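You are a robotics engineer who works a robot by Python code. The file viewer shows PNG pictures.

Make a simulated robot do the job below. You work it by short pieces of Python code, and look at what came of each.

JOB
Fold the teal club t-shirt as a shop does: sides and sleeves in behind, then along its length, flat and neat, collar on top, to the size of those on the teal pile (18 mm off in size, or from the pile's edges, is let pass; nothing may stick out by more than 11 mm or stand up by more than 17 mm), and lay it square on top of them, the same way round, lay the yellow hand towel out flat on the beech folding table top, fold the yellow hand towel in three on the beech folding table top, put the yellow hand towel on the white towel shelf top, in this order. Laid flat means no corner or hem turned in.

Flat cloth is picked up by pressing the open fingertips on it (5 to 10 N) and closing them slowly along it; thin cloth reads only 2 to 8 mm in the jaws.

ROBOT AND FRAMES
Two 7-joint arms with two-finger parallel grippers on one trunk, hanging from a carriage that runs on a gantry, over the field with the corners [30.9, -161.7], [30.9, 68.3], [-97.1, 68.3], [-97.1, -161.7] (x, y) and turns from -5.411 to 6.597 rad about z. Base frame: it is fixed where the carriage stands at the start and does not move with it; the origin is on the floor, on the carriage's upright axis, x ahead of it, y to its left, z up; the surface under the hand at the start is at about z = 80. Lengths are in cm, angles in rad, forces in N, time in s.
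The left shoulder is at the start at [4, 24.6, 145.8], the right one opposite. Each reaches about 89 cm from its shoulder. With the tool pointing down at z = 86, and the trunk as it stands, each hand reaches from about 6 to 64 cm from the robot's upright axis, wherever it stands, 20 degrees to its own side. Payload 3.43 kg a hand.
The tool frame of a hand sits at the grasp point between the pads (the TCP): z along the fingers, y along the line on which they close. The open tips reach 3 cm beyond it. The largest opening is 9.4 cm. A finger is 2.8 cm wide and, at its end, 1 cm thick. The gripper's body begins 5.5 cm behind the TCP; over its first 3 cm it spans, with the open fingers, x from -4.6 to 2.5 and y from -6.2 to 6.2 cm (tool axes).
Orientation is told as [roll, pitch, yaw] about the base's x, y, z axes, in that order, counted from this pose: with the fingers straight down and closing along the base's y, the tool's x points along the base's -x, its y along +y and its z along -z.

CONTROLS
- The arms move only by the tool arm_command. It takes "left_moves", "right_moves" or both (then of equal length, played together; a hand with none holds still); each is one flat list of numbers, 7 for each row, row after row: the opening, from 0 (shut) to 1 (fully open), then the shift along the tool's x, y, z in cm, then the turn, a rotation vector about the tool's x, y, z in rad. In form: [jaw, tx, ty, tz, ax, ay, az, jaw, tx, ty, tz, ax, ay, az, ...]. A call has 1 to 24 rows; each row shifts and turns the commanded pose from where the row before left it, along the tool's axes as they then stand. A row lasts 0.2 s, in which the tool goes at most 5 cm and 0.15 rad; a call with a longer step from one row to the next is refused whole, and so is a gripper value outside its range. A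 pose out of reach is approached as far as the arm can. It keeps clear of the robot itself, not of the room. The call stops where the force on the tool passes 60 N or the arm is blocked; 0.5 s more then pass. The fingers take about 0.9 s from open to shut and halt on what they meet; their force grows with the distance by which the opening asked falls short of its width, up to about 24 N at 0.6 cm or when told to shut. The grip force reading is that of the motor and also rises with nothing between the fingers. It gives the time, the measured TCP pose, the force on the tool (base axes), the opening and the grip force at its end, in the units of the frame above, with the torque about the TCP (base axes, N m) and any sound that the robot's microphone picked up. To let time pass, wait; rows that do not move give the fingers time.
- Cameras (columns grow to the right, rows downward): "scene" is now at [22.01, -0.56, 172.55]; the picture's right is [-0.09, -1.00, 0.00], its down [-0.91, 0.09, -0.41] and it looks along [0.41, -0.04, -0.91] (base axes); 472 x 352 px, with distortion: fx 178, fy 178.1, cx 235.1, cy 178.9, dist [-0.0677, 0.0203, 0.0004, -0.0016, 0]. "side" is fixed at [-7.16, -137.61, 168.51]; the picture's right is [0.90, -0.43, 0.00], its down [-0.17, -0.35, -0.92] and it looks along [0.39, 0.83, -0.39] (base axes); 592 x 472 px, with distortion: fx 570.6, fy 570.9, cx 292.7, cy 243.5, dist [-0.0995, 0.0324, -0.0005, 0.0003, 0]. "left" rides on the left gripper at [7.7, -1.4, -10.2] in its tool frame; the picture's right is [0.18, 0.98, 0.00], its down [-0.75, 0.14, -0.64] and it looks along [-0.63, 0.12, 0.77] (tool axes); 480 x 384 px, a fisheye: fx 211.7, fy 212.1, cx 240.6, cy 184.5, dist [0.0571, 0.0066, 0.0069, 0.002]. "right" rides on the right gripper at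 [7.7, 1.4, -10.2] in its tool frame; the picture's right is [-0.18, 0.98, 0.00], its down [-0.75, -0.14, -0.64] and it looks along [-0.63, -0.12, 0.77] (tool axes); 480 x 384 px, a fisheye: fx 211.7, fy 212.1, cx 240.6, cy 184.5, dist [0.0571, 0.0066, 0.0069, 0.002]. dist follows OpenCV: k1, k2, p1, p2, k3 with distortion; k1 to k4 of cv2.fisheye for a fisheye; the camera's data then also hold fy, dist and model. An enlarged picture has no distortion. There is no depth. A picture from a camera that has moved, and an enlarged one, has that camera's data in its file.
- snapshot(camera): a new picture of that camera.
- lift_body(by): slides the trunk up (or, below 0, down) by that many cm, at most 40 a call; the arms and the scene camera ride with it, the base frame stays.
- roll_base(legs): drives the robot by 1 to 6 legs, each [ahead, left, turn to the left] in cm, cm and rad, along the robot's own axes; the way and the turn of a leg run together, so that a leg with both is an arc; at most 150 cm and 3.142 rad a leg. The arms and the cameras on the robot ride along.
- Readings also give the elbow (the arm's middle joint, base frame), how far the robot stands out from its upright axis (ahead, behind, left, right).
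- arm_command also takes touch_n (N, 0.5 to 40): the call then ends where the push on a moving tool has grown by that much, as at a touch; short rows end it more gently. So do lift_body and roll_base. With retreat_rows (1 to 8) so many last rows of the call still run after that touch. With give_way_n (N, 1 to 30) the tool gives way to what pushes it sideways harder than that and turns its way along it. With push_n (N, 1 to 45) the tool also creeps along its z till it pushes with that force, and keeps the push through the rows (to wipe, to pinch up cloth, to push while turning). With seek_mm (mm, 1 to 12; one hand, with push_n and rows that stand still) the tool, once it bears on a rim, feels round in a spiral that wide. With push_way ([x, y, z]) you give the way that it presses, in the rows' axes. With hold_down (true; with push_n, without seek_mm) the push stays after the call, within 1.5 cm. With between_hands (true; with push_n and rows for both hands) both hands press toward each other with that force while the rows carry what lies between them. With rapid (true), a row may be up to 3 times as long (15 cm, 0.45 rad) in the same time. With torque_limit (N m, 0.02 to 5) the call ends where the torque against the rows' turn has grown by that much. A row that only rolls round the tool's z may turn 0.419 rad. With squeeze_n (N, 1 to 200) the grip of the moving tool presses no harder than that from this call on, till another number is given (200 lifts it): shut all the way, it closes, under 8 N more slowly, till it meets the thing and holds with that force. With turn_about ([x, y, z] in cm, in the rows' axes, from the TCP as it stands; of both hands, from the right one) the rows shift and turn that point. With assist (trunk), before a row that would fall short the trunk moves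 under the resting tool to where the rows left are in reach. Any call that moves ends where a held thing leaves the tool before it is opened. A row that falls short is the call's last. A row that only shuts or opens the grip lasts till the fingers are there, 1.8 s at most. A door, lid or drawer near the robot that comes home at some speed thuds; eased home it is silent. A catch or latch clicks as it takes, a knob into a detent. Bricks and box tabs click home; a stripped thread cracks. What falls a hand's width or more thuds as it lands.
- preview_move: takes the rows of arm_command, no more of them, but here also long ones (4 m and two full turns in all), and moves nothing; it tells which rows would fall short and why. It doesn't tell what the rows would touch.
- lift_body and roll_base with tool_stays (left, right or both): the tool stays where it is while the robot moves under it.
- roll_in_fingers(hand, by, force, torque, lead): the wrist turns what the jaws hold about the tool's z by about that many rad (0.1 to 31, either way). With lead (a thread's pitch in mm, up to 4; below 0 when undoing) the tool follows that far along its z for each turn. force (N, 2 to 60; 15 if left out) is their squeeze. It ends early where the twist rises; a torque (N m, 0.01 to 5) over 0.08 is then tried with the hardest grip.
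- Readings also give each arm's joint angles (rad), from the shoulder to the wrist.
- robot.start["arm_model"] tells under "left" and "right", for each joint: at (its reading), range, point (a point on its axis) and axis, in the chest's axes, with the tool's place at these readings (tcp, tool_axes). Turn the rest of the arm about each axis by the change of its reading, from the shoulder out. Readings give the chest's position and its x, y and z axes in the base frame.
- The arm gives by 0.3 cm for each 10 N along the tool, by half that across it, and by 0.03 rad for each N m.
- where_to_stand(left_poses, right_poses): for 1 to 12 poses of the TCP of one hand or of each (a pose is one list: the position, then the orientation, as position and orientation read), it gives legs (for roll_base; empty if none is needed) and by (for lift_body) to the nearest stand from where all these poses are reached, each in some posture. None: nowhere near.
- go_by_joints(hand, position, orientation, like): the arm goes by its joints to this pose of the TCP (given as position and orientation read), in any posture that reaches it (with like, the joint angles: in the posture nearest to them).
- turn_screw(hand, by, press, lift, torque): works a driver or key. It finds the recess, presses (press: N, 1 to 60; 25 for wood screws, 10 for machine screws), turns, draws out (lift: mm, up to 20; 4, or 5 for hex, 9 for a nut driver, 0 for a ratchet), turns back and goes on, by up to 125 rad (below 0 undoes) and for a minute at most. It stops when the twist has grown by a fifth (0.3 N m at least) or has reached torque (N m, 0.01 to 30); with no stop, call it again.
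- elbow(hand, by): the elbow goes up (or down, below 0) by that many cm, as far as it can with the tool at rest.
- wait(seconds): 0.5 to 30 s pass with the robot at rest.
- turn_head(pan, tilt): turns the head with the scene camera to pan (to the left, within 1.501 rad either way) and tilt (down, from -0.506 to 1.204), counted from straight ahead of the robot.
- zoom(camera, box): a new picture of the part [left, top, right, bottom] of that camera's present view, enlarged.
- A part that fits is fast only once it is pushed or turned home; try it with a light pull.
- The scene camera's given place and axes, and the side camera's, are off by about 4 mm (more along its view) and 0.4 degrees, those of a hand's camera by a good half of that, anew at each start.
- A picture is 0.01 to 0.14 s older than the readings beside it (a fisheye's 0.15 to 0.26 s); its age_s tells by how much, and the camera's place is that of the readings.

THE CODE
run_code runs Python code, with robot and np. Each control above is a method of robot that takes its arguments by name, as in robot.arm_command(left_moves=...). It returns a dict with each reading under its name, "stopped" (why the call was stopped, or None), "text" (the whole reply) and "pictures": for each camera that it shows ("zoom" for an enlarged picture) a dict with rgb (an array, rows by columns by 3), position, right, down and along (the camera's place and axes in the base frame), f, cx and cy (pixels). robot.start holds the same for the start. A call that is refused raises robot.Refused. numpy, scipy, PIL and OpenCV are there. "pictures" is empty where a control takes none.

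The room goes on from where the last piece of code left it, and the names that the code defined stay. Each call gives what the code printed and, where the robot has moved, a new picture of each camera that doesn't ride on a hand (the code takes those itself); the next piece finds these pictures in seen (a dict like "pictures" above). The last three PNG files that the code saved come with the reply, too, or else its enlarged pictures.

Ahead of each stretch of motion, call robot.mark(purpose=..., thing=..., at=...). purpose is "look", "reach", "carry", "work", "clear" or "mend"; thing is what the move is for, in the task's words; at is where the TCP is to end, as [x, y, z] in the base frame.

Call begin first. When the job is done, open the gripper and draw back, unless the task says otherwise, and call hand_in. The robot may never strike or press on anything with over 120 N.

Request:
begin()

```text
The code runs in /workdir/runs/start0.
time: 0.0
left_position: [60.77, 20.57, 142.35]
left_orientation: [0.0, -0.002, 0.0]
left_ft_force: [0.0, 0.0, 0.0]
left_ft_torque: [0.0, 0.0, 0.0]
left_width: 9.38
left_grip_force: 0.2
left_joint angles: [2.278, 0.15, -2.416, 1.021, -1.408, 0.946, 2.208]
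left_elbow: [31.2, 27.6, 166.0]
right_position: [59.9, -22.9, 141.38]
right_orientation: [0.0, 0.0, 0.0]
right_ft_force: [0.0, 0.0, 0.0]
right_ft_torque: [0.0, 0.0, 0.0]
right_width: 9.38
right_grip_force: 0.1
right_joint angles: [2.306, 0.232, -2.416, 1.131, -1.358, 0.899, 2.251]
right_elbow: [30.4, -30.4, 166.5]
trunk travel left (down, up): [-69.1, 9.0]
robot x, y, heading: [0.1, 0.28, -0.001]
stands out: [66.0, 9.0, 36.0, 39.0]
chest position: [-0.0, -0.0, 145.84]
chest axes: [[1.0, 0.0, 0.0], [0.0, 1.0, 0.0], [0.0, 0.0, 1.0]]
head pan, tilt: [-0.094, 1.147]
at 0 s; pictures: scene, side
```

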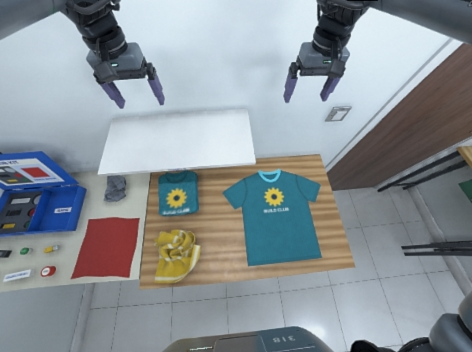

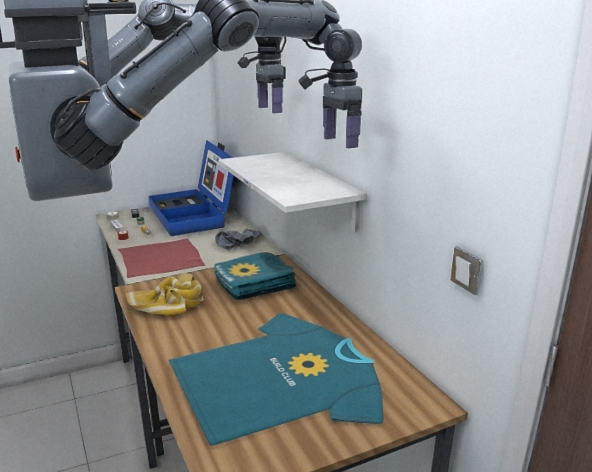

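```python
import cv2
from PIL import Image
print(robot.start.keys())
for k,v in robot.start['pictures'].items():
    print(k,{a:b for a,b in v.items() if a!='rgb'})
def save(p,name): Image.fromarray(p['rgb']).save(name)
z1=robot.zoom(camera='scene',box=[210,150,350,280]);save(z1['pictures']['zoom'],'z1.png')
z2=robot.zoom(camera='scene',box=[130,160,230,235]);save(z2['pictures']['zoom'],'z2.png')
z3=robot.zoom(camera='scene',box=[130,215,230,290]);save(z3['pictures']['zoom'],'z3.png')
for z in (z1,z2,z3): print({a:b for a,b in z['pictures']['zoom'].items() if a!='rgb'}, z['pictures']['zoom']['rgb'].shape)
print(z1['text'])
print(robot.start['arm_model'])
```

```text
dict_keys(['stopped', 'text', 'time', 'left_position', 'left_orientation', 'left_ft_force', 'left_ft_torque', 'left_width', 'left_grip_force', 'left_joint angles', 'left_elbow', 'right_position', 'right_orientation', 'right_ft_force', 'right_ft_torque', 'right_width', 'right_grip_force', 'right_joint angles', 'right_elbow', 'trunk travel left (down, up)', 'robot x, y, heading', 'stands out', 'chest position', 'chest axes', 'head pan, tilt', 'pictures', 'arm_model'])
scene {'position': array([ 22.01,  -0.56, 172.55]), 'right': array([-0.0937, -0.9956,  0.    ]), 'down': array([-0.9074,  0.0854, -0.4114]), 'along': array([ 0.4096, -0.0386, -0.9115]), 'f': 178.0, 'cx': 235.1, 'cy': 178.9, 'fy': 178.1, 'dist': array([-0.0677,  0.0203,  0.0004, -0.0016,  0.    ]), 'model': 'radial', 'age_s': 0.026}
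right {'position': array([ 52.26, -21.43, 151.51]), 'right': array([ 1.846e-01,  9.828e-01, -1.000e-04]), 'down': array([ 0.7535, -0.1414,  0.6421]), 'along': array([ 0.631 , -0.1186, -0.7667]), 'f': 211.7, 'cx': 240.6, 'cy': 184.5, 'fy': 212.1, 'dist': array([0.0571, 0.0066, 0.0069, 0.002 ]), 'model': 'fisheye', 'age_s': 0.203}
left {'position': array([ 53.13,  19.11, 152.63]), 'right': array([-1.830e-01,  9.831e-01, -3.000e-04]), 'down': array([0.753 , 0.1404, 0.6429]), 'along': array([ 0.6322,  0.1174, -0.7659]), 'f': 211.7, 'cx': 240.6, 'cy': 184.5, 'fy': 212.1, 'dist': array([0.0571, 0.0066, 0.0069, 0.002 ]), 'model': 'fisheye', 'age_s': 0.19}
side {'position': array([  -7.16, -137.61,  168.51]), 'right': array([ 0.9041, -0.4273,  0.    ]), 'down': array([-0.1662, -0.3516, -0.9213]), 'along': array([ 0.3936,  0.8329, -0.3889]), 'f': 570.6, 'cx': 292.7, 'cy': 243.5, 'fy': 570.9, 'dist': array([-0.0995,  0.0324, -0.0005,  0.0003,  0.    ]), 'model': 'radial', 'age_s': 0.039}
{'position': array([ 22.01,  -0.56, 172.55]), 'right': array([-0.0937, -0.9956,  0.    ]), 'down': array([-0.9074,  0.0854, -0.4114]), 'along': array([ 0.4096, -0.0386, -0.9115]), 'f': 461.3, 'cx': 113.0, 'cy': 77.2, 'age_s': 0.026} (351, 472, 3)
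{'position': array([ 22.01,  -0.56, 172.55]), 'right': array([-0.0937, -0.9956,  0.    ]), 'down': array([-0.9074,  0.0854, -0.4114]), 'along': array([ 0.4096, -0.0386, -0.9115]), 'f': 813.6, 'cx': 493.7, 'cy': 88.0, 'age_s': 0.026} (351, 472, 3)
{'position': array([ 22.01,  -0.56, 172.55]), 'right': array([-0.0937, -0.9956,  0.    ]), 'down': array([-0.9074,  0.0854, -0.4114]), 'along': array([ 0.4096, -0.0386, -0.9115]), 'f': 787.8, 'cx': 488.6, 'cy': -160.0, 'age_s': 0.026} (351, 472, 3)
2.59 times; it has an f, cx and cy of its own
{'left': {'at': [2.27818, 0.14957, -2.41623, 1.02032, -1.40831, 0.94614, 2.20732], 'range': [[-1.15192, 2.96706], [-0.40143, 2.56563], [-2.56563, 2.56563], [0.03491, 2.51327], [-1.46608, 1.46608], [-2.00713, 2.00713], [-3.00197, 3.00197]], 'point': [[4.0, 17.32, 0.0], [4.0, 24.62, 0.0], [11.64, 26.13, 6.53], [31.22, 27.62, 20.2], [56.97, 15.47, 20.08], [60.75, 20.57, 15.52], [60.75, 20.57, 10.02]], 'axis': [[0.0, -1.0, 0.0], [-0.6499, 0.0, 0.76], [-0.7515, -0.1491, -0.6427], [0.3463, 0.74, -0.5766], [-0.3468, -0.4702, -0.8116], [-0.8041, 0.5944, -0.0008], [-0.0011, -0.0002, 1.0]], 'slides': [False, False, False, False, False, False, False], 'tcp': [60.77, 20.57, -3.48], 'tool_axes': [[-1.0, -0.0001, -0.0011], [-0.0001, 1.0, 0.0002], [0.0011, 0.0002, -1.0]]}, 'right': {'at': [2.30558, 0.23265, -2.41536, 1.13132, -1.35769, 0.89919, 2.25113], 'range': [[-1.15192, 2.96706], [-0.40143, 2.56563], [-2.56563, 2.56563], [0.03491, 2.51327], [-1.46608, 1.46608], [-2.00713, 2.00713], [-3.00197, 3.00197]], 'point': [[4.0, -17.32, 0.0], [4.0, -24.62, 0.0], [11.34, -26.96, 6.63], [30.39, -30.41, 20.69], [56.05, -18.14, 19.41], [59.9, -22.9, 14.54], [59.9, -22.9, 9.04]], 'axis': [[0.0, -1.0, 0.0], [0.6704, 0.0, -0.742], [0.722, -0.2305, 0.6523], [-0.3173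, 0.7276, 0.6083], [0.3919, -0.4835, 0.7827], [0.777, 0.6295, -0.0001], [-0.0002, 0.0, -1.0]], 'slides': [False, False, False, False, False, False, False], 'tcp': [59.9, -22.9, -4.46], 'tool_axes': [[-1.0, -0.0006, 0.0002], [-0.0006, 1.0, 0.0], [-0.0002, 0.0, -1.0]]}}
at 0 s; pictures: z1.png, z2.png, z3.png
```

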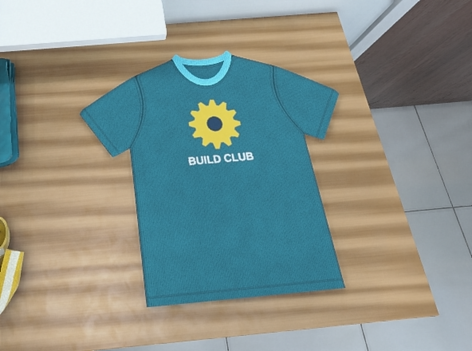

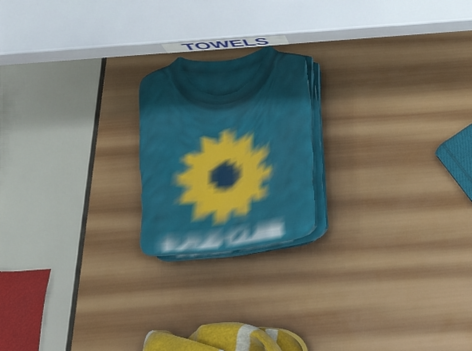

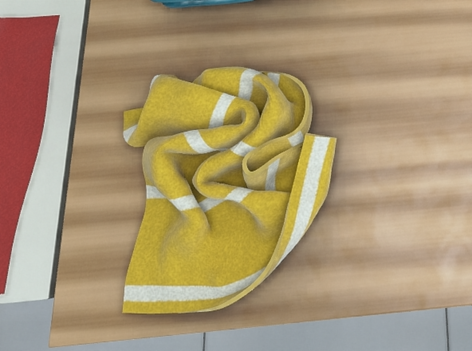

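```python
s1=robot.zoom(camera='side',box=[205,235,305,315]);save(s1['pictures']['zoom'],'z1.png')
s2=robot.zoom(camera='side',box=[115,255,215,335]);save(s2['pictures']['zoom'],'z2.png')
s3=robot.zoom(camera='side',box=[160,280,400,470]);save(s3['pictures']['zoom'],'z3.png')
for z in (s1,s2,s3): print({a:b for a,b in z['pictures']['zoom'].items() if a!='rgb'}, z['pictures']['zoom']['rgb'].shape)
```

```text
{'position': array([  -7.16, -137.61,  168.51]), 'right': array([ 0.9041, -0.4273,  0.    ]), 'down': array([-0.1662, -0.3516, -0.9213]), 'along': array([ 0.3936,  0.8329, -0.3889]), 'f': 3362.8, 'cx': 519.1, 'cy': 51.7, 'age_s': 0.039} (476, 592, 3)
{'position': array([  -7.16, -137.61,  168.51]), 'right': array([ 0.9041, -0.4273,  0.    ]), 'down': array([-0.1662, -0.3516, -0.9213]), 'along': array([ 0.3936,  0.8329, -0.3889]), 'f': 3308.8, 'cx': 1043.1, 'cy': -63.8, 'age_s': 0.039} (476, 592, 3)
{'position': array([  -7.16, -137.61,  168.51]), 'right': array([ 0.9041, -0.4273,  0.    ]), 'down': array([-0.1662, -0.3516, -0.9213]), 'along': array([ 0.3936,  0.8329, -0.3889]), 'f': 1379.1, 'cx': 327.6, 'cy': -85.7, 'age_s': 0.039} (476, 592, 3)
at 0 s; pictures: z1.png, z2.png, z3.png
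```

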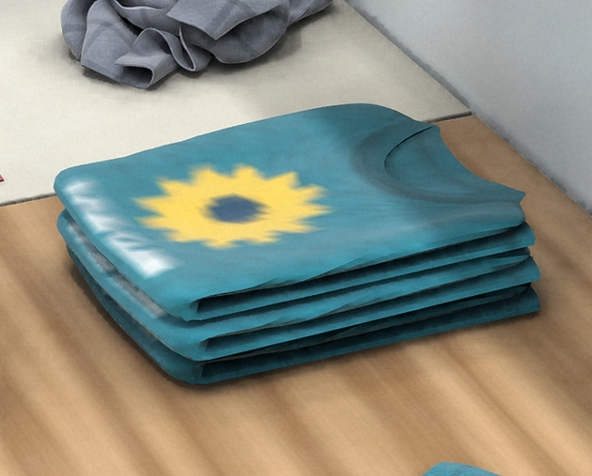

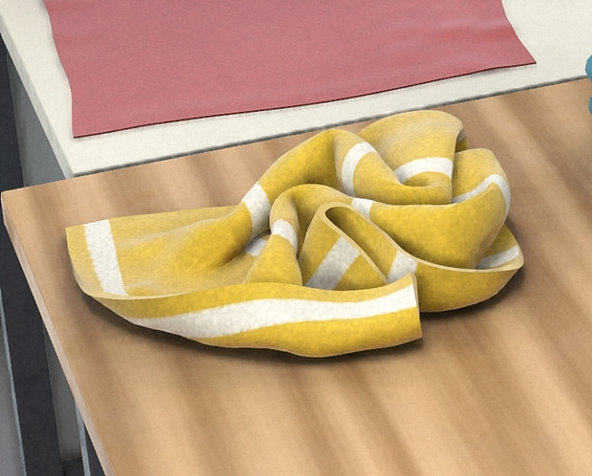

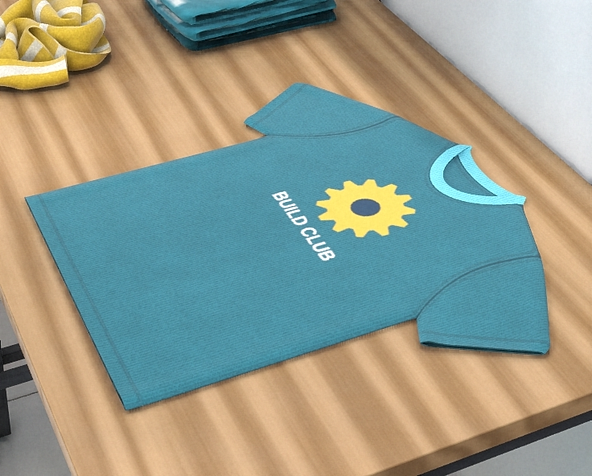

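```python
def ray(p,u,v):
    if 'dist' in p and p.get('dist') is not None:
        K=np.array([[p['f'],0,p['cx']],[0,p.get('fy',p['f']),p['cy']],[0,0,1.]])
        pt=np.array([[[u,v]]],float)
        if p['model']=='fisheye': x,y=cv2.fisheye.undistortPoints(pt,K,np.array(p['dist']))[0,0]
        else: x,y=cv2.undistortPoints(pt,K,np.array(p['dist']))[0,0]
    else: x,y=(u-p['cx'])/p['f'],(v-p['cy'])/p['f']
    d=p['along']+x*p['right']+y*p['down']
    return np.array(p['position']),d/np.linalg.norm(d)
def onz(p,u,v,z):
    o,d=ray(p,u,v); return o+d*(z-o[2])/d[2]
def tri(*obs):
    A=np.zeros((3,3));b=np.zeros(3);R=[]
    for p,u,v in obs:
        o,d=ray(p,u,v);M=np.eye(3)-np.outer(d,d);A+=M;b+=M@o;R.append((o,M))
    x=np.linalg.solve(A,b)
    return x.round(2),[round(float(np.linalg.norm(M@(x-o))),2) for o,M in R]
def proj(p,P):
    P=np.atleast_2d(np.array(P,float))-p['position']
    X=np.stack([P@p['right'],P@p['down'],P@p['along']],-1)
    x=X[:,0]/X[:,2];y=X[:,1]/X[:,2]
    if p.get('dist') is not None:
        k=p['dist']
        if p['model']=='fisheye':
            r=np.hypot(X[:,0],X[:,1])+1e-9;th=np.arctan2(r,X[:,2]);td=th*(1+k[0]*th**2+k[1]*th**4+k[2]*th**6+k[3]*th**8)
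            x=X[:,0]/r*td;y=X[:,1]/r*td
        else:
            r2=x*x+y*y;c=1+k[0]*r2+k[1]*r2**2+k[4]*r2**3
            x,y=x*c+2*k[2]*x*y+k[3]*(r2+2*x*x),y*c+k[2]*(r2+2*y*y)+2*k[3]*x*y
    return np.stack([p['f']*x+p['cx'],p.get('fy',p['f'])*y+p['cy']],-1)
Z1,Z2,Z3=[z['pictures']['zoom'] for z in (z1,z2,z3)]
S1,S2,S3=[z['pictures']['zoom'] for z in (s1,s2,s3)]
sc=robot.start['pictures']['scene'];sd=robot.start['pictures']['side']
pairs={'hemL':((146,306),(25,197)),'hemR':((345,287),(127,410)),'slLo':((80,113),(296,83)),'slLi':((113,156),(245,123)),'slRo':((338,93),(549,352)),'slRi':((324,138),(420,344)),'gear':((214,124),(365,207)),'colL':((173,56),(470,146)),'colR':((229,52),(526,198))}
for k,(a,b) in pairs.items(): print(k,tri((Z1,*a),(S3,*b)),onz(Z1,*a,80).round(1),onz(S3,*b,80).round(1))
print('pile gear',tri((Z2,225,175),(S1,232,208)))
print('pile colL',tri((Z2,180,58),(S1,438,125)))
print('pile colR',tri((Z2,274,49),(S1,524,194)))
print('table',tri((sc,139.5,286),(sd,116,287)),tri((sc,320,154),(sd,467,415)))
print('shelf',tri((sc,256,163),(sd,286,208)),tri((sc,248,108),(sd,367,194)),tri((sc,98,173),(sd,218,161)),tri((sc,111,121),(sd,283,152)))
```

```text
hemL (array([17.86, -6.14, 79.59]), [0.22, 0.22]) [18.1 -6.2 80. ] [17.5 -6.7 80. ]
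hemR (array([ 17.78, -42.84,  79.74]), [0.01, 0.01]) [ 17.8 -42.7  80. ] [ 17.7 -43.1  80. ]
slLo (array([55.43,  3.36, 80.17]), [0.43, 0.43]) [55.9  3.3 80. ] [55.1  3.5 80. ]
slLi (array([45.73, -2.77, 80.07]), [0.26, 0.26]) [46.  -2.8 80. ] [45.5 -2.7 80. ]
slRo (array([ 55.63, -52.85,  79.96]), [0.32, 0.32]) [ 55.3 -52.7  80. ] [ 56.  -52.8  80. ]
slRi (array([ 45.57, -46.74,  80.1 ]), [0.09, 0.09]) [ 45.7 -46.8  80. ] [ 45.5 -46.6  80. ]
gear (array([ 50.8 , -24.61,  80.07]), [0.02, 0.02]) [ 50.8 -24.6  80. ] [ 50.8 -24.5  80. ]
colL (array([ 67.74, -18.47,  79.72]), [0.05, 0.05]) [ 67.5 -18.4  80. ] [ 67.6 -18.8  80. ]
colR (array([ 67.33, -31.06,  80.32]), [0.11, 0.11]) [ 67.4 -31.1  80. ] [ 67.7 -30.6  80. ]
pile gear (array([52.84, 26.8 , 85.39]), [0.49, 0.49])
pile colL (array([68.29, 32.79, 85.22]), [0.37, 0.37])
pile colR (array([68.61, 21.6 , 85.24]), [0.22, 0.22])
table (array([12.8 , 45.28, 78.74]), [0.91, 0.91]) (array([ 75.8 , -58.9 ,  79.42]), [0.07, 0.07])
shelf (array([ 51.05, -10.46, 119.49]), [0.05, 0.05]) (array([ 75.64, -10.76, 120.16]), [0.23, 0.23]) (array([ 51.37,  43.58, 119.6 ]), [0.94, 0.94]) (array([ 74.82,  43.47, 120.01]), [0.25, 0.25])
at 0 s; pictures: none, as the robot has not moved
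```

```python
def ortho(p,x0,x1,y0,y1,z,s=10,grid=5,lab=True):
    # image: up=+x, right=-y
    H=int((x1-x0)*s);W=int((y1-y0)*s)
    xs=x1-(np.arange(H)+.5)/s;ys=y1-(np.arange(W)+.5)/s
    X,Y=np.meshgrid(xs,ys,indexing='ij')
    uv=proj(p,np.stack([X.ravel(),Y.ravel(),np.full(X.size,z)],-1)).reshape(H,W,2).astype(np.float32)
    im=cv2.remap(p['rgb'],uv[...,0],uv[...,1],cv2.INTER_CUBIC).copy()
    if grid:
        ov=im.copy()
        for x in np.arange(np.ceil(x0/grid)*grid,x1,grid):
            r=int(round((x1-x)*s-.5));cv2.line(ov,(0,r),(W,r),(255,255,255),1)
        for y in np.arange(np.ceil(y0/grid)*grid,y1,grid):
            c=int(round((y1-y)*s-.5));cv2.line(ov,(c,0),(c,H),(255,255,255),1)
        im=cv2.addWeighted(ov,.3,im,.7,0)
        for x in np.arange(np.ceil(x0/grid)*grid,x1,grid):
            cv2.putText(im,'%g'%x,(1,int((x1-x)*s)-2),0,.38,(255,0,0),1,cv2.LINE_AA)
        for y in np.arange(np.ceil(y0/grid)*grid,y1,grid):
            cv2.putText(im,'%g'%y,(int((y1-y)*s)+1,H-3),0,.38,(255,0,0),1,cv2.LINE_AA)
    return im
def sv(im,n): Image.fromarray(im).save(n)
sv(ortho(Z1,10,78,-62,10,80,12),'a.png')
sv(np.hstack([ortho(Z2,38,74,10,44,85.3,16),ortho(S1,38,74,10,44,85.3,16)]),'b.png')
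sv(ortho(sc,5,80,-65,55,80,8,10),'c.png')
```

```text
at 0 s; pictures: a.png, b.png, c.png
```

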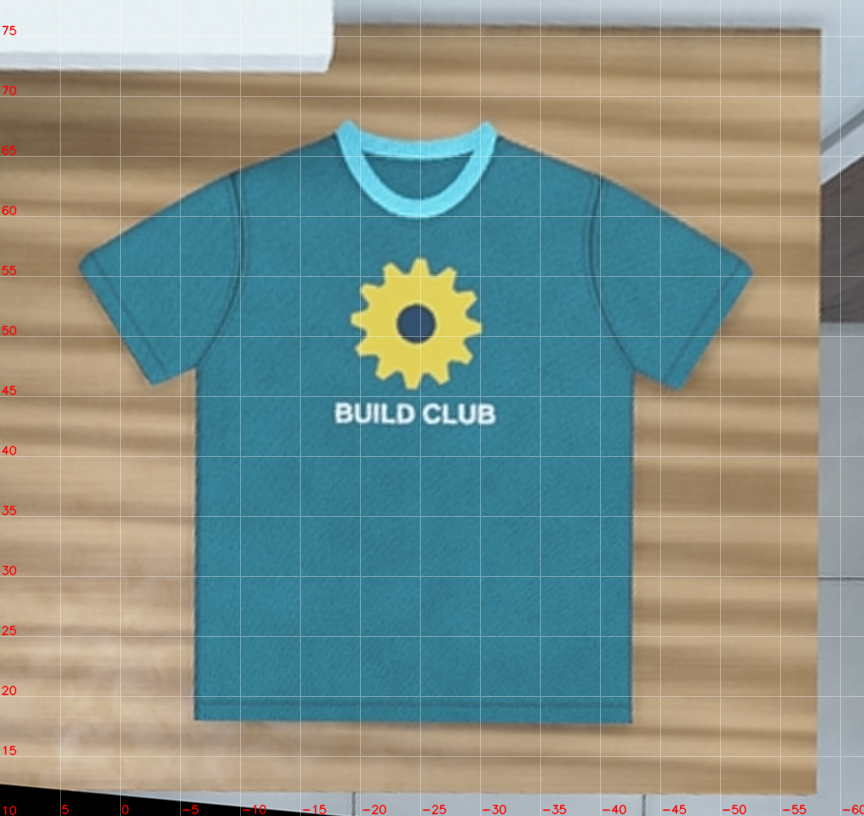

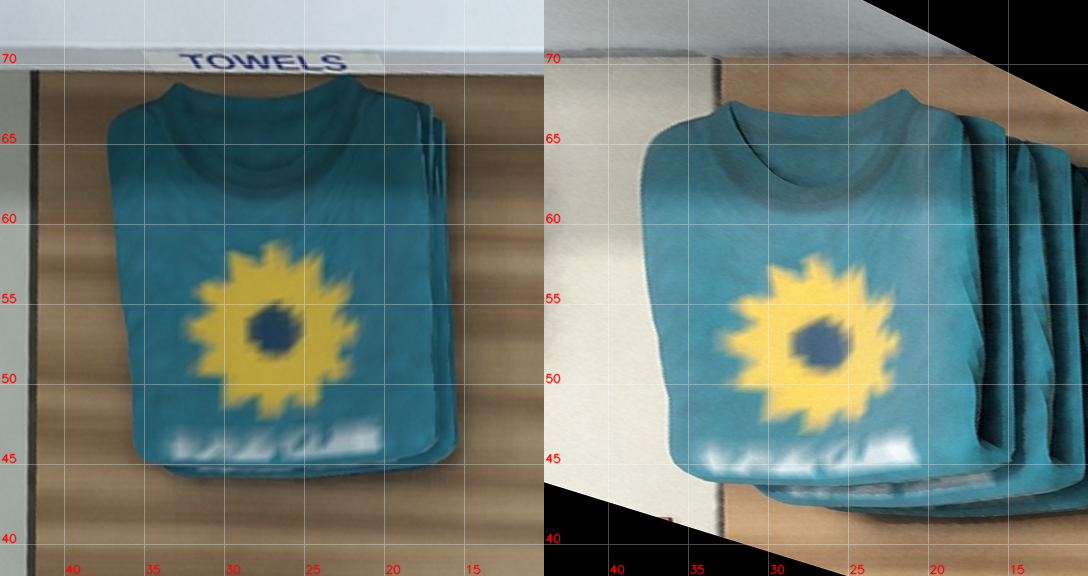

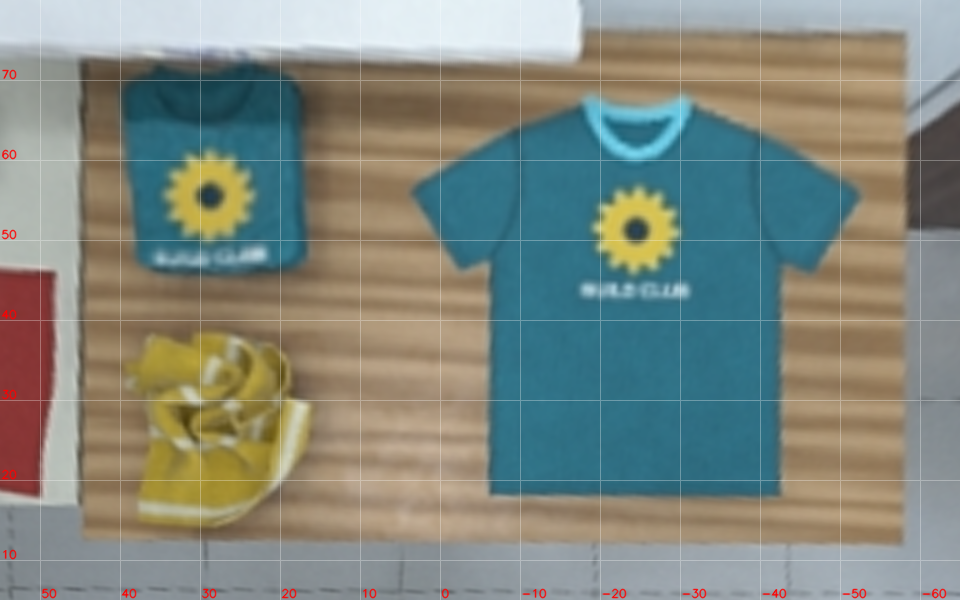

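```python
from scipy.spatial.transform import Rotation as Ro, Slerp
R0=np.diag([-1.,1,-1])
def Rm(o): return Ro.from_euler('xyz',o).as_matrix()@R0
def rpy(R): return Ro.from_matrix(R@R0).as_euler('xyz')
def Rx(d): return Ro.from_euler('x',d,degrees=True).as_matrix()
def Ry(d): return Ro.from_euler('y',d,degrees=True).as_matrix()
def Rz(d): return Ro.from_euler('z',d,degrees=True).as_matrix()
def ori(yaw=0,fwd=0,left=0):
    # yaw about z, then fingers leaned to point forward (+x) / left (+y) by so many degrees
    return Rx(left)@Ry(-fwd)@Rz(yaw)@R0
st=dict(robot.start)
jaw={'left':1.,'right':1.}
def upd(r,show=True):
    for k,v in r.items():
        if k not in('pictures','text'): st[k]=v
    if show: rep(r)
    return r
def rep(r=None):
    if r is not None and r.get('stopped'): print('STOPPED:',r['stopped'])
    for h in('left','right'):
        print(h[0],'p',st[h+'_position'],'o',np.round(st[h+'_orientation'],2),'F',st[h+'_ft_force'],'w',st[h+'_width'],'g',st[h+'_grip_force'],'el',st[h+'_elbow'])
    print('t',st['time'],'base',st['robot x, y, heading'],'chest',st['chest position'])
def pose(h): return np.array(st[h+'_position'],float),Rm(st[h+'_orientation'])
def rows(h,path,start=None):
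    p,R=start if start is not None else pose(h);out=[]
    for q,Q,j in path:
        out+=[float(j)]+list(map(float,R.T@(np.array(q)-p)))+list(map(float,Ro.from_matrix(R.T@Q).as_rotvec()))
        p,R=np.array(q),Q
    return out
print(robot.where_to_stand(left_poses=[[19,-8,83,0,0,-1.57],[14,-13,130,0,0,-1.57]],right_poses=[[19,-41,83,0,0,1.57],[14,-46,130,0,0,1.57]])['text'])
print(robot.where_to_stand(left_poses=[[19,-8,83,0,0,-1.57],[14,-13,130,0,0,-1.57],[64,-13,84,0,0,-1.57]],right_poses=[[19,-41,83,0,0,1.57],[14,-46,130,0,0,1.57],[64,-46,84,0,0,1.57]])['text'])
r=robot.preview_move(left_moves=rows('left',[([38,17,100],ori(-90),1)]),right_moves=rows('right',[([38,-17,100],ori(90),1)]))
print(r)
a=robot.zoom(camera='side',box=[220,0,400,160]);save(a['pictures']['zoom'],'z1.png')
a=robot.zoom(camera='side',box=[200,130,380,250]);save(a['pictures']['zoom'],'z2.png');SH=a['pictures']['zoom']
sv(np.hstack([robot.snapshot(camera=c)['pictures'][c]['rgb'] for c in('left','right')]),'z3.png')
```

```text
legs: [[-7.5, 0.0, 0.0], [0.0, 0.0, -0.262]]
by: 0.0
legs: [[30.0, -15.0, 0.0]]
by: -20.0
{'stopped': None, 'text': 'every row is in reach', 'every row is in reach': '', 'pictures': {}}
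at 0 s; pictures: scene, side, z1.png, z2.png, z3.png
```

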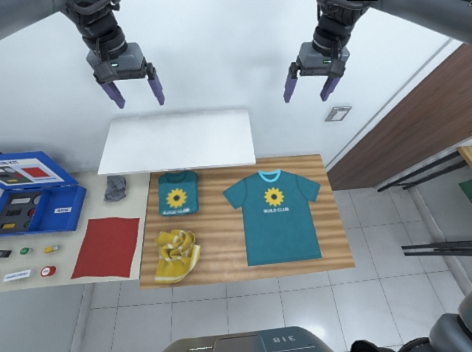

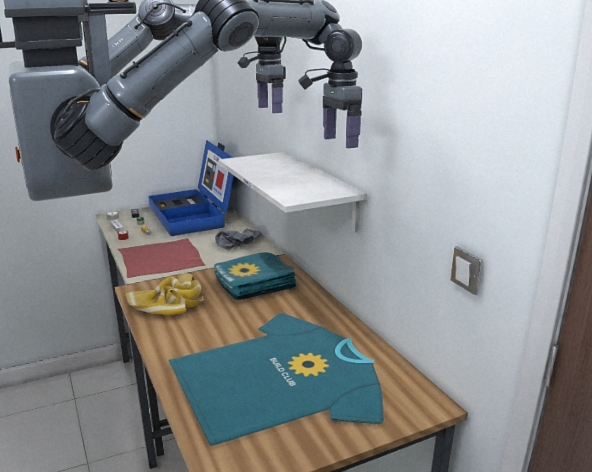

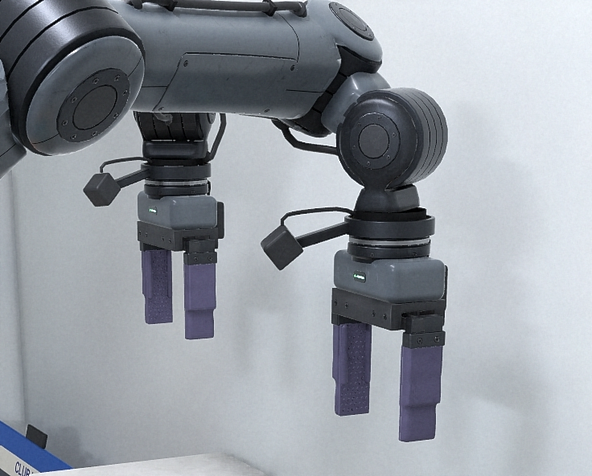

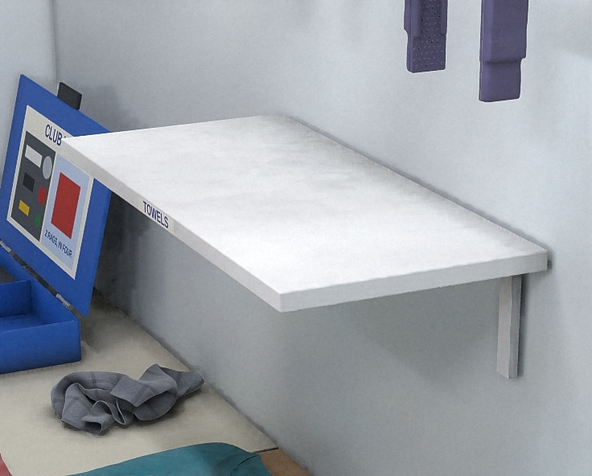

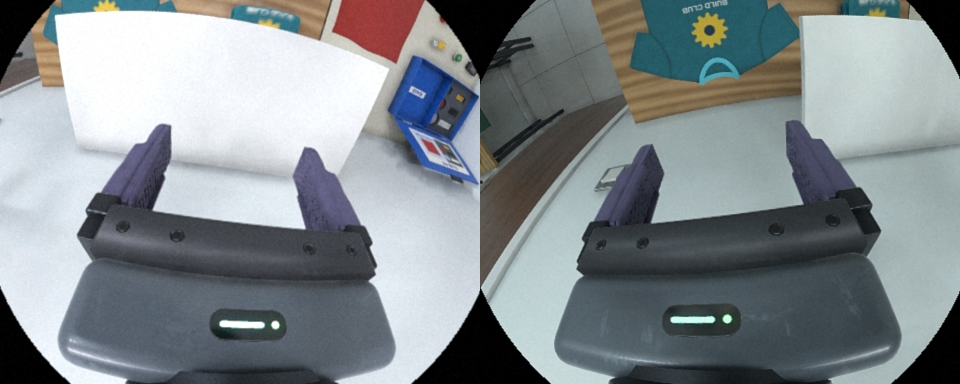

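```python
AM=robot.start['arm_model']
from scipy.optimize import least_squares
def fk(h,q,chest=(0,0,0),head=0):
    m=AM[h];R=np.eye(3);t=np.zeros(3);pts=[];axs=[]
    for i in range(7):
        P=np.array(m['point'][i]);a=np.array(m['axis'][i]);a=a/np.linalg.norm(a)
        pts.append(R@P+t);axs.append(R@a)
        Q=Ro.from_rotvec(a*(q[i]-m['at'][i])).as_matrix()
        t=R@(P-Q@P)+t;R=R@Q
    tcp=R@np.array(m['tcp'])+t;T=R@np.array(m['tool_axes']).T
    H=Rz(np.degrees(head));c=np.array(chest,float)
    return H@tcp+c,H@T,np.array(pts)@H.T+c,np.array(axs)@H.T
def ik(h,p,R,q0,chest,head=0,mar=0.05):
    rg=np.array(AM[h]['range']);q=np.array(q0,float)
    def f(x):
        a,T,_,_=fk(h,x,chest,head)
        return np.r_[(a-p),30*Ro.from_matrix(T@R.T).as_rotvec(),0.15*(x-q),0.03*(x-rg.mean(1))]
    s=least_squares(f,np.clip(q,rg[:,0]+mar+1e-4,rg[:,1]-mar-1e-4),bounds=(rg[:,0]+mar,rg[:,1]-mar))
    return s.x,np.linalg.norm(s.fun[:6])
def boxd(P,lo,hi): return np.linalg.norm(np.maximum(np.maximum(np.array(lo)-P,P-np.array(hi)),0),axis=-1)
def clear(h,q,chest,head=0):
    tcp,T,pts,axs=fk(h,q,chest,head)
    S=[(pts[3],7.5)]+[(pts[3]+(pts[4]-pts[3])*u,5.8) for u in np.linspace(0.1,1,8)]+[(pts[5],5.8),(pts[6],4.5),(tcp+T@[7.7,0,-10.2],2.8),(tcp+T@[-1,4,-8],3.8),(tcp+T@[-1,-4,-8],3.8)]
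    P=np.array([s[0] for s in S]);r=np.array([s[1] for s in S])
    return round(float((boxd(P,(51,-10.8,118),(76,44,120.2))-r).min()),1),round(float((75.7-P[:,0]-r).min()),1),round(float((boxd(P,(12,-58.5,70),(76,140,80))-r).min()),1)
def sim(h,wps,chest,head=0,q=None,n=4):
    q=np.array(st[h+'_joint angles']) if q is None else q
    p,R,_,_=fk(h,q,chest,head)
    for w in wps:
        P,Q=np.array(w[0],float),w[1];sl=Slerp([0,1],Ro.from_matrix([R,Q]));em=0;cl=[]
        for u in np.linspace(0,1,n+1)[1:]:
            q,e=ik(h,p+(P-p)*u,sl(u).as_matrix(),q,chest,head);em=max(em,e);cl.append(clear(h,q,chest,head))
        print(h[0],np.round(P,1),'err %.1f/%.1f'%(e,em),'q',q.round(2),'el',fk(h,q,chest,head)[2][3].round(0),'clr shelf,wall,table',np.min(cl,0))
        p,R=P,Q
    return q
for cz in (146,136,128):
    print(cz)
    q=sim('left',[([20,-8,100],ori(-90)),([20,-8,83],ori(-90)),([22,-11,110],ori(-90)),([15,-14,131],ori(-90)),([40,-14,105],ori(-90))],(-18,-28,cz))
    q=sim('left',[([48,-14,98],ori(-90)),([65,-14,84],ori(-90))],(8,-28,cz),q=q)
```

```text
146
l [ 20.  -8. 100.] err 0.0/0.0 q [ 1.68  0.52 -2.43  1.95 -0.78 -0.17  1.31] el [ 17.  12. 147.] clr shelf,wall,table [14.7 32.4 24.2]
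l [20. -8. 83.] err 0.0/0.0 q [ 1.19  0.43 -2.31  1.44 -0.64 -0.24  1.03] el [ 15.   9. 132.] clr shelf,wall,table [23.5 47.9  7.2]
l [ 22. -11. 110.] err 0.0/0.0 q [ 1.61  0.65 -1.94  2.02 -1.24 -0.11  1.34] el [ 15.  15. 146.] clr shelf,wall,table [21.2 45.9 13.9]
l [ 15. -14. 131.] err 0.0/0.0 q [ 2.08  0.66 -1.69  2.36 -1.42  0.42  1.71] el [ 11.  15. 160.] clr shelf,wall,table [23.2 47.6 39.4]
l [ 40. -14. 105.] err 0.0/0.0 q [ 1.52  0.26 -2.01  1.12 -1.14  0.15  0.9 ] el [ 19.   2. 143.] clr shelf,wall,table [ 5.8 27.9 29.2]
l [ 48. -14.  98.] err 0.0/0.0 q [ 1.3   0.52 -1.91  1.75 -1.14 -0.31  1.19] el [ 41.  11. 137.] clr shelf,wall,table [-2.6  6.4 22.2]
l [ 65. -14.  84.] err 0.4/0.4 q [ 1.03 -0.14 -2.52  0.25 -0.7   0.53  0.92] el [ 39. -10. 127.] clr shelf,wall,table [-5.8  3.3  8.4]
136
l [ 20.  -8. 100.] err 0.0/0.0 q [ 1.91  0.61 -2.34  2.13 -0.95 -0.05  1.39] el [ 14.  14. 143.] clr shelf,wall,table [12.8 32.4 24.2]
l [20. -8. 83.] err 0.0/0.0 q [ 1.41  0.55 -2.27  1.76 -0.81 -0.27  1.15] el [ 15.  12. 129.] clr shelf,wall,table [23.8 47.9  7.2]
l [ 22. -11. 110.] err 0.0/0.0 q [ 1.83  0.68 -1.86  2.13 -1.36  0.1   1.42] el [ 13.  16. 142.] clr shelf,wall,table [21.2 45.9 13.9]
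l [ 15. -14. 131.] err 0.0/0.0 q [ 2.4   0.64 -1.72  2.26 -1.42  0.73  1.62] el [  6.  14. 157.] clr shelf,wall,table [23.2 47.6 39.4]
l [ 40. -14. 105.] err 0.0/0.0 q [ 1.76  0.29 -2.07  1.29 -1.19  0.29  1.01] el [ 19.   4. 141.] clr shelf,wall,table [ 5.8 27.9 29.2]
l [ 48. -14.  98.] err 0.0/0.0 q [ 1.56  0.56 -1.94  1.96 -1.23 -0.14  1.38] el [ 42.  12. 135.] clr shelf,wall,table [-2.6  6.4 22.2]
l [ 65. -14.  84.] err 0.0/0.0 q [ 1.27  0.16 -1.97  0.84 -1.04  0.07  0.75] el [ 44.  -1. 125.] clr shelf,wall,table [-5.8  2.9  8.2]
128
l [ 20.  -8. 100.] err 0.0/0.0 q [ 2.08  0.67 -2.25  2.23 -1.07  0.11  1.44] el [ 11.  16. 140.] clr shelf,wall,table [ 9.2 32.4 24.2]
l [20. -8. 83.] err 0.0/0.0 q [ 1.58  0.63 -2.23  1.95 -0.95 -0.22  1.25] el [ 15.  15. 126.] clr shelf,wall,table [24.3 47.9  7.2]
l [ 22. -11. 110.] err 0.0/0.0 q [ 2.02  0.69 -1.82  2.14 -1.42  0.31  1.44] el [ 12.  16. 140.] clr shelf,wall,table [21.2 45.9 13.9]
l [ 15. -14. 131.] err 0.0/0.0 q [ 2.68  0.57 -1.86  2.1  -1.42  0.96  1.46] el [  0.  13. 154.] clr shelf,wall,table [23.2 47.6 39.4]
l [ 40. -14. 105.] err 0.0/0.0 q [ 1.96  0.28 -2.15  1.35 -1.19  0.46  1.06] el [ 17.   3. 139.] clr shelf,wall,table [ 5.8 27.9 29.2]
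l [ 48. -14.  98.] err 0.0/0.0 q [ 1.81  0.56 -1.97  2.07 -1.24  0.05  1.48] el [ 42.  12. 134.] clr shelf,wall,table [-2.6  6.4 22.2]
l [ 65. -14.  84.] err 0.0/0.0 q [ 1.47  0.26 -2.02  1.11 -1.1   0.11  0.9 ] el [ 45.   3. 123.] clr shelf,wall,table [-5.8  2.9  8.2]
at 0 s; pictures: none, as the robot has not moved
```

```python
for cz,by in ((122,-30),(114,-30),(120,-40)):
    print(cz,by)
    q=sim('left',[([20,-8,100],ori(-90)),([20,-8,83],ori(-90)),([20,-11,105],ori(-90)),([12,-16,122],ori(-90)),([38,-16,92],ori(-90))],(-18,by,cz))
    q=sim('left',[([48,-16,92],ori(-90)),([60,-16,88],ori(-90)),([62,-16,84],ori(-90)),([62,-16,84],ori(-90,0,15))],(6,by,cz),q=q)
# trunk bottom from side camera
o,d=ray(sd,70,198);print([ (o+d*t).round(0) for t in (135,140,145,150)])
```

```text
122 -30
l [ 20.  -8. 100.] err 0.0/0.0 q [ 2.23  0.76 -2.21  2.26 -1.16  0.26  1.4 ] el [  8.  16. 137.] clr shelf,wall,table [ 7.8 32.4 24.2]
l [20. -8. 83.] err 0.0/0.0 q [ 1.73  0.73 -2.21  2.08 -1.04 -0.15  1.27] el [ 13.  15. 124.] clr shelf,wall,table [25.  47.9  7.2]
l [ 20. -11. 105.] err 0.0/0.0 q [ 2.09  0.76 -1.84  2.23 -1.42  0.35  1.45] el [ 10.  16. 134.] clr shelf,wall,table [23.7 47.9 12.7]
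l [ 12. -16. 122.] err 0.0/0.0 q [ 2.57  0.65 -1.71  2.26 -1.42  0.91  1.63] el [  2.  13. 146.] clr shelf,wall,table [25.3 49.9 33.4]
l [ 38. -16.  92.] err 0.0/0.0 q [ 1.81  0.33 -2.1   1.41 -1.16  0.29  1.08] el [ 18.   3. 128.] clr shelf,wall,table [ 9.8 29.9 16.2]
l [ 48. -16.  92.] err 0.0/0.0 q [ 1.75  0.57 -1.9   1.99 -1.3   0.04  1.41] el [ 40.  10. 126.] clr shelf,wall,table [-4.9  9.4 16.2]
l [ 60. -16.  88.] err 0.0/0.0 q [ 1.6   0.4  -1.86  1.43 -1.3   0.07  1.03] el [ 42.   5. 122.] clr shelf,wall,table [-5.7  7.9 12.2]
l [ 62. -16.  84.] err 0.0/0.0 q [ 1.47  0.35 -1.78  1.24 -1.31 -0.01  0.9 ] el [ 43.   4. 118.] clr shelf,wall,table [-5.3  5.9  8.2]
l [ 62. -16.  84.] err 0.0/0.0 q [ 1.54  0.15 -1.96  1.11 -1.42 -0.    0.98] el [ 44.  -3. 120.] clr shelf,wall,table [-3.9  5.9  7.7]
114 -30
l [ 20.  -8. 100.] err 0.0/0.0 q [ 2.4   0.78 -2.13  2.25 -1.27  0.48  1.38] el [  5.  17. 132.] clr shelf,wall,table [ 7.9 32.4 24.2]
l [20. -8. 83.] err 0.0/0.0 q [ 1.91  0.78 -2.14  2.19 -1.17  0.01  1.34] el [ 11.  17. 121.] clr shelf,wall,table [25.4 47.9  7.2]
l [ 20. -11. 105.] err 0.0/0.0 q [ 2.35  0.73 -1.9   2.18 -1.42  0.58  1.4 ] el [  6.  15. 132.] clr shelf,wall,table [23.7 47.9 12.7]
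l [ 12. -16. 122.] err 0.0/0.0 q [ 2.88  0.54 -1.94  2.06 -1.42  1.13  1.4 ] el [ -5.   9. 143.] clr shelf,wall,table [25.3 49.9 33.4]
l [ 38. -16.  92.] err 0.0/0.0 q [ 2.03  0.3  -2.2   1.48 -1.13  0.48  1.14] el [ 16.   2. 127.] clr shelf,wall,table [ 9.8 29.9 16.2]
l [ 48. -16.  92.] err 0.0/0.0 q [ 2.01  0.56 -1.95  2.05 -1.27  0.26  1.46] el [ 38.  10. 126.] clr shelf,wall,table [-5.1  9.4 16.2]
l [ 60. -16.  88.] err 0.0/0.0 q [ 1.82  0.41 -1.94  1.51 -1.32  0.24  1.09] el [ 42.   5. 121.] clr shelf,wall,table [-5.   7.9 12.2]
l [ 62. -16.  84.] err 0.0/0.0 q [ 1.67  0.38 -1.86  1.36 -1.35  0.14  0.99] el [ 43.   4. 116.] clr shelf,wall,table [-4.3  5.9  8.2]
l [ 62. -16.  84.] err 0.0/0.0 q [ 1.76  0.16 -2.07  1.26 -1.42  0.2   1.06] el [ 44.  -3. 119.] clr shelf,wall,table [-3.   5.9  7.7]
120 -40
l [ 20.  -8. 100.] err 0.0/0.0 q [ 2.4   1.03 -2.36  2.23 -1.3   0.29  1.08] el [  1.  13. 133.] clr shelf,wall,table [ 7.9 32.4 24.2]
l [20. -8. 83.] err 0.0/0.0 q [ 1.85  1.02 -2.29  2.09 -1.08 -0.1   0.99] el [  5.  12. 123.] clr shelf,wall,table [25.3 47.9  7.2]
l [ 20. -11. 105.] err 0.0/0.0 q [ 2.38  0.99 -2.15  2.23 -1.42  0.41  1.15] el [  2.  11. 134.] clr shelf,wall,table [23.7 47.9 12.7]
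l [ 12. -16. 122.] err 1.0/1.0 q [ 2.92  0.8  -2.13  2.28 -1.42  0.97  1.29] el [ -7.   7. 144.] clr shelf,wall,table [25.3 49.9 33.4]
l [ 38. -16.  92.] err 0.0/0.0 q [ 1.96  0.5  -2.29  1.51 -1.07  0.37  0.98] el [ 15.  -1. 130.] clr shelf,wall,table [ 9.8 29.9 16.2]
l [ 48. -16.  92.] err 0.0/0.0 q [ 1.94  0.81 -2.1   2.08 -1.23  0.1   1.22] el [ 34.   7. 128.] clr shelf,wall,table [-3.8  9.4 16.2]
l [ 60. -16.  88.] err 0.0/0.0 q [ 1.72  0.61 -1.99  1.52 -1.25  0.14  0.91] el [ 39.   2. 123.] clr shelf,wall,table [-5.8  7.9 12.2]
l [ 62. -16.  84.] err 0.0/0.0 q [ 1.57  0.57 -1.88  1.36 -1.27  0.06  0.79] el [ 40.   0. 119.] clr shelf,wall,table [-4.8  5.9  8.2]
l [ 62. -16.  84.] err 0.0/0.0 q [ 1.59  0.4  -1.96  1.28 -1.42 -0.04  0.89] el [ 42.  -5. 119.] clr shelf,wall,table [-3.3  5.9  7.7]
[array([ -1.,  -9., 129.]), array([ -1.,  -4., 128.]), array([ -1.,   1., 126.]), array([ -0.,   6., 125.])]
at 0 s; pictures: none, as the robot has not moved
```

```python
def sols(h,p,R,chest,head=0,n=40,seed=0):
    rg=np.array(AM[h]['range']);rs=np.random.RandomState(seed);out=[]
    for i in range(n):
        q0=rs.uniform(rg[:,0]+.1,rg[:,1]-.1)
        f=lambda x:(lambda a:np.r_[a[0]-p,30*Ro.from_matrix(a[1]@R.T).as_rotvec()])(fk(h,x,chest,head))
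        s=least_squares(f,q0,bounds=(rg[:,0]+.04,rg[:,1]-.04),max_nfev=60)
        if np.linalg.norm(s.fun)<.1: out.append(s.x)
    out.sort(key=lambda q:q[2]);return out
for p,R,c in (([62,-15,84],ori(-90),(8,-30,132)),([20,-8,83],ori(-90),(-18,-30,132)),([14,-14,124],ori(-90),(-18,-30,132))):
    print(p,c)
    for q in sols('left',np.array(p),R,c,n=30): print(q.round(2),fk('left',q,c)[2][3].round(0),clear('left',q,c))
```

```text
[62, -15, 84] (8, -30, 132)
[ 1.55  0.22 -2.35  1.26 -0.81  0.2   1.13] [ 46.  -0. 129.] (-5.8, 5.9, 8.2)
[ 1.13  0.36 -1.49  1.1  -1.31 -0.32  0.68] [ 42.   4. 118.] (-3.0, 5.9, 8.2)
[ 1.07  0.35 -1.35  1.07 -1.36 -0.42  0.62] [ 41.   3. 117.] (-1.8, 5.9, 8.2)
[ 1.02  0.34 -1.24  1.05 -1.4  -0.5   0.58] [ 41.   3. 116.] (-0.9, 5.8, 8.2)
[ 1.01  0.34 -1.22  1.05 -1.41 -0.52  0.57] [ 40.   3. 115.] (-0.7, 5.8, 8.2)
[ 0.99  0.33 -1.17  1.04 -1.42 -0.56  0.55] [ 40.   3. 115.] (-0.3, 5.7, 8.2)
[ 0.41 -0.05 -0.36  1.27  0.75 -1.71 -1.97] [ 28.  -8. 102.] (9.8, 5.9, 8.2)
[ 0.36 -0.05 -0.25  1.34  0.29 -1.7  -1.6 ] [ 27.  -8. 101.] (9.8, 5.9, 8.2)
[ 0.4  -0.1   0.01  1.27 -0.76 -1.71 -0.79] [ 28.  -9. 102.] (9.8, 5.9, 8.2)
[ 0.55 -0.08  0.08  1.04 -1.43 -1.68 -0.17] [ 32.  -8. 105.] (9.1, 5.9, 8.2)
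[ 0.55 -0.08  0.08  1.04 -1.42 -1.68 -0.17] [ 32.  -8. 105.] (9.1, 5.9, 8.2)
[20, -8, 83] (-18, -30, 132)
[ 1.31  0.74 -1.98  1.85 -1.05 -0.34  1.05] [ 12.  15. 124.] (24.2, 47.6, 7.2)
[ 1.05  0.79 -1.62  1.82 -1.23 -0.45  0.96] [  9.  17. 119.] (23.8, 47.1, 7.2)
[ 0.81  0.78 -1.29  1.79 -1.39 -0.56  0.88] [  6.  16. 115.] (23.5, 46.7, 7.2)
[ 0.8   0.77 -1.27  1.79 -1.4  -0.57  0.88] [  6.  16. 114.] (23.4, 46.6, 7.2)
[ 0.79  0.77 -1.26  1.79 -1.41 -0.58  0.88] [  5.  16. 114.] (23.5, 46.6, 7.2)
[ 0.77  0.77 -1.23  1.78 -1.42 -0.59  0.87] [  5.  16. 114.] (23.5, 46.6, 7.2)
[ 0.76  0.77 -1.22  1.78 -1.43 -0.59  0.87] [  5.  16. 114.] (23.5, 46.6, 7.2)
[ 0.04  0.31 -0.56  1.83  1.17 -1.88 -2.16] [-10.   3.  99.] (29.1, 47.9, 7.2)
[-0.13 -0.12  0.12  1.9  -0.53 -1.78 -1.19] [-15.  -9.  98.] (29.1, 47.9, 7.2)
[-0.05 -0.26  0.32  1.85 -1.01 -1.84 -0.92] [-13. -13.  99.] (29.1, 47.9, 7.2)
[14, -14, 124] (-18, -30, 132)
[ 2.54  0.68 -1.96  2.37 -1.21  0.7   1.67] [  3.  14. 155.] (31.5, 53.9, 48.2)
[ 2.51  0.69 -1.92  2.37 -1.25  0.69  1.66] [  3.  14. 154.] (31.5, 53.9, 48.2)
[ 2.48  0.7  -1.88  2.36 -1.28  0.69  1.66] [  4.  14. 153.] (31.5, 53.9, 48.2)
[ 2.39  0.71 -1.78  2.36 -1.37  0.67  1.65] [  5.  14. 152.] (31.5, 53.9, 48.2)
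[ 2.35  0.72 -1.73  2.36 -1.41  0.66  1.65] [  6.  15. 151.] (31.5, 53.9, 48.2)
[ 2.34  0.72 -1.72  2.36 -1.41  0.66  1.65] [  6.  15. 151.] (31.5, 53.9, 48.2)
[-0.43  2.53  0.99  2.38 -1.02  0.73  1.69] [ -0.  12. 158.] (31.5, 53.9, 48.2)
[-0.43  2.52  0.99  2.38 -1.02  0.73  1.69] [ -0.  12. 158.] (31.5, 53.9, 48.2)
[-0.43  2.52  0.99  2.38 -1.03  0.73  1.69] [ -0.  12. 158.] (31.5, 53.9, 48.2)
at 0 s; pictures: none, as the robot has not moved
```

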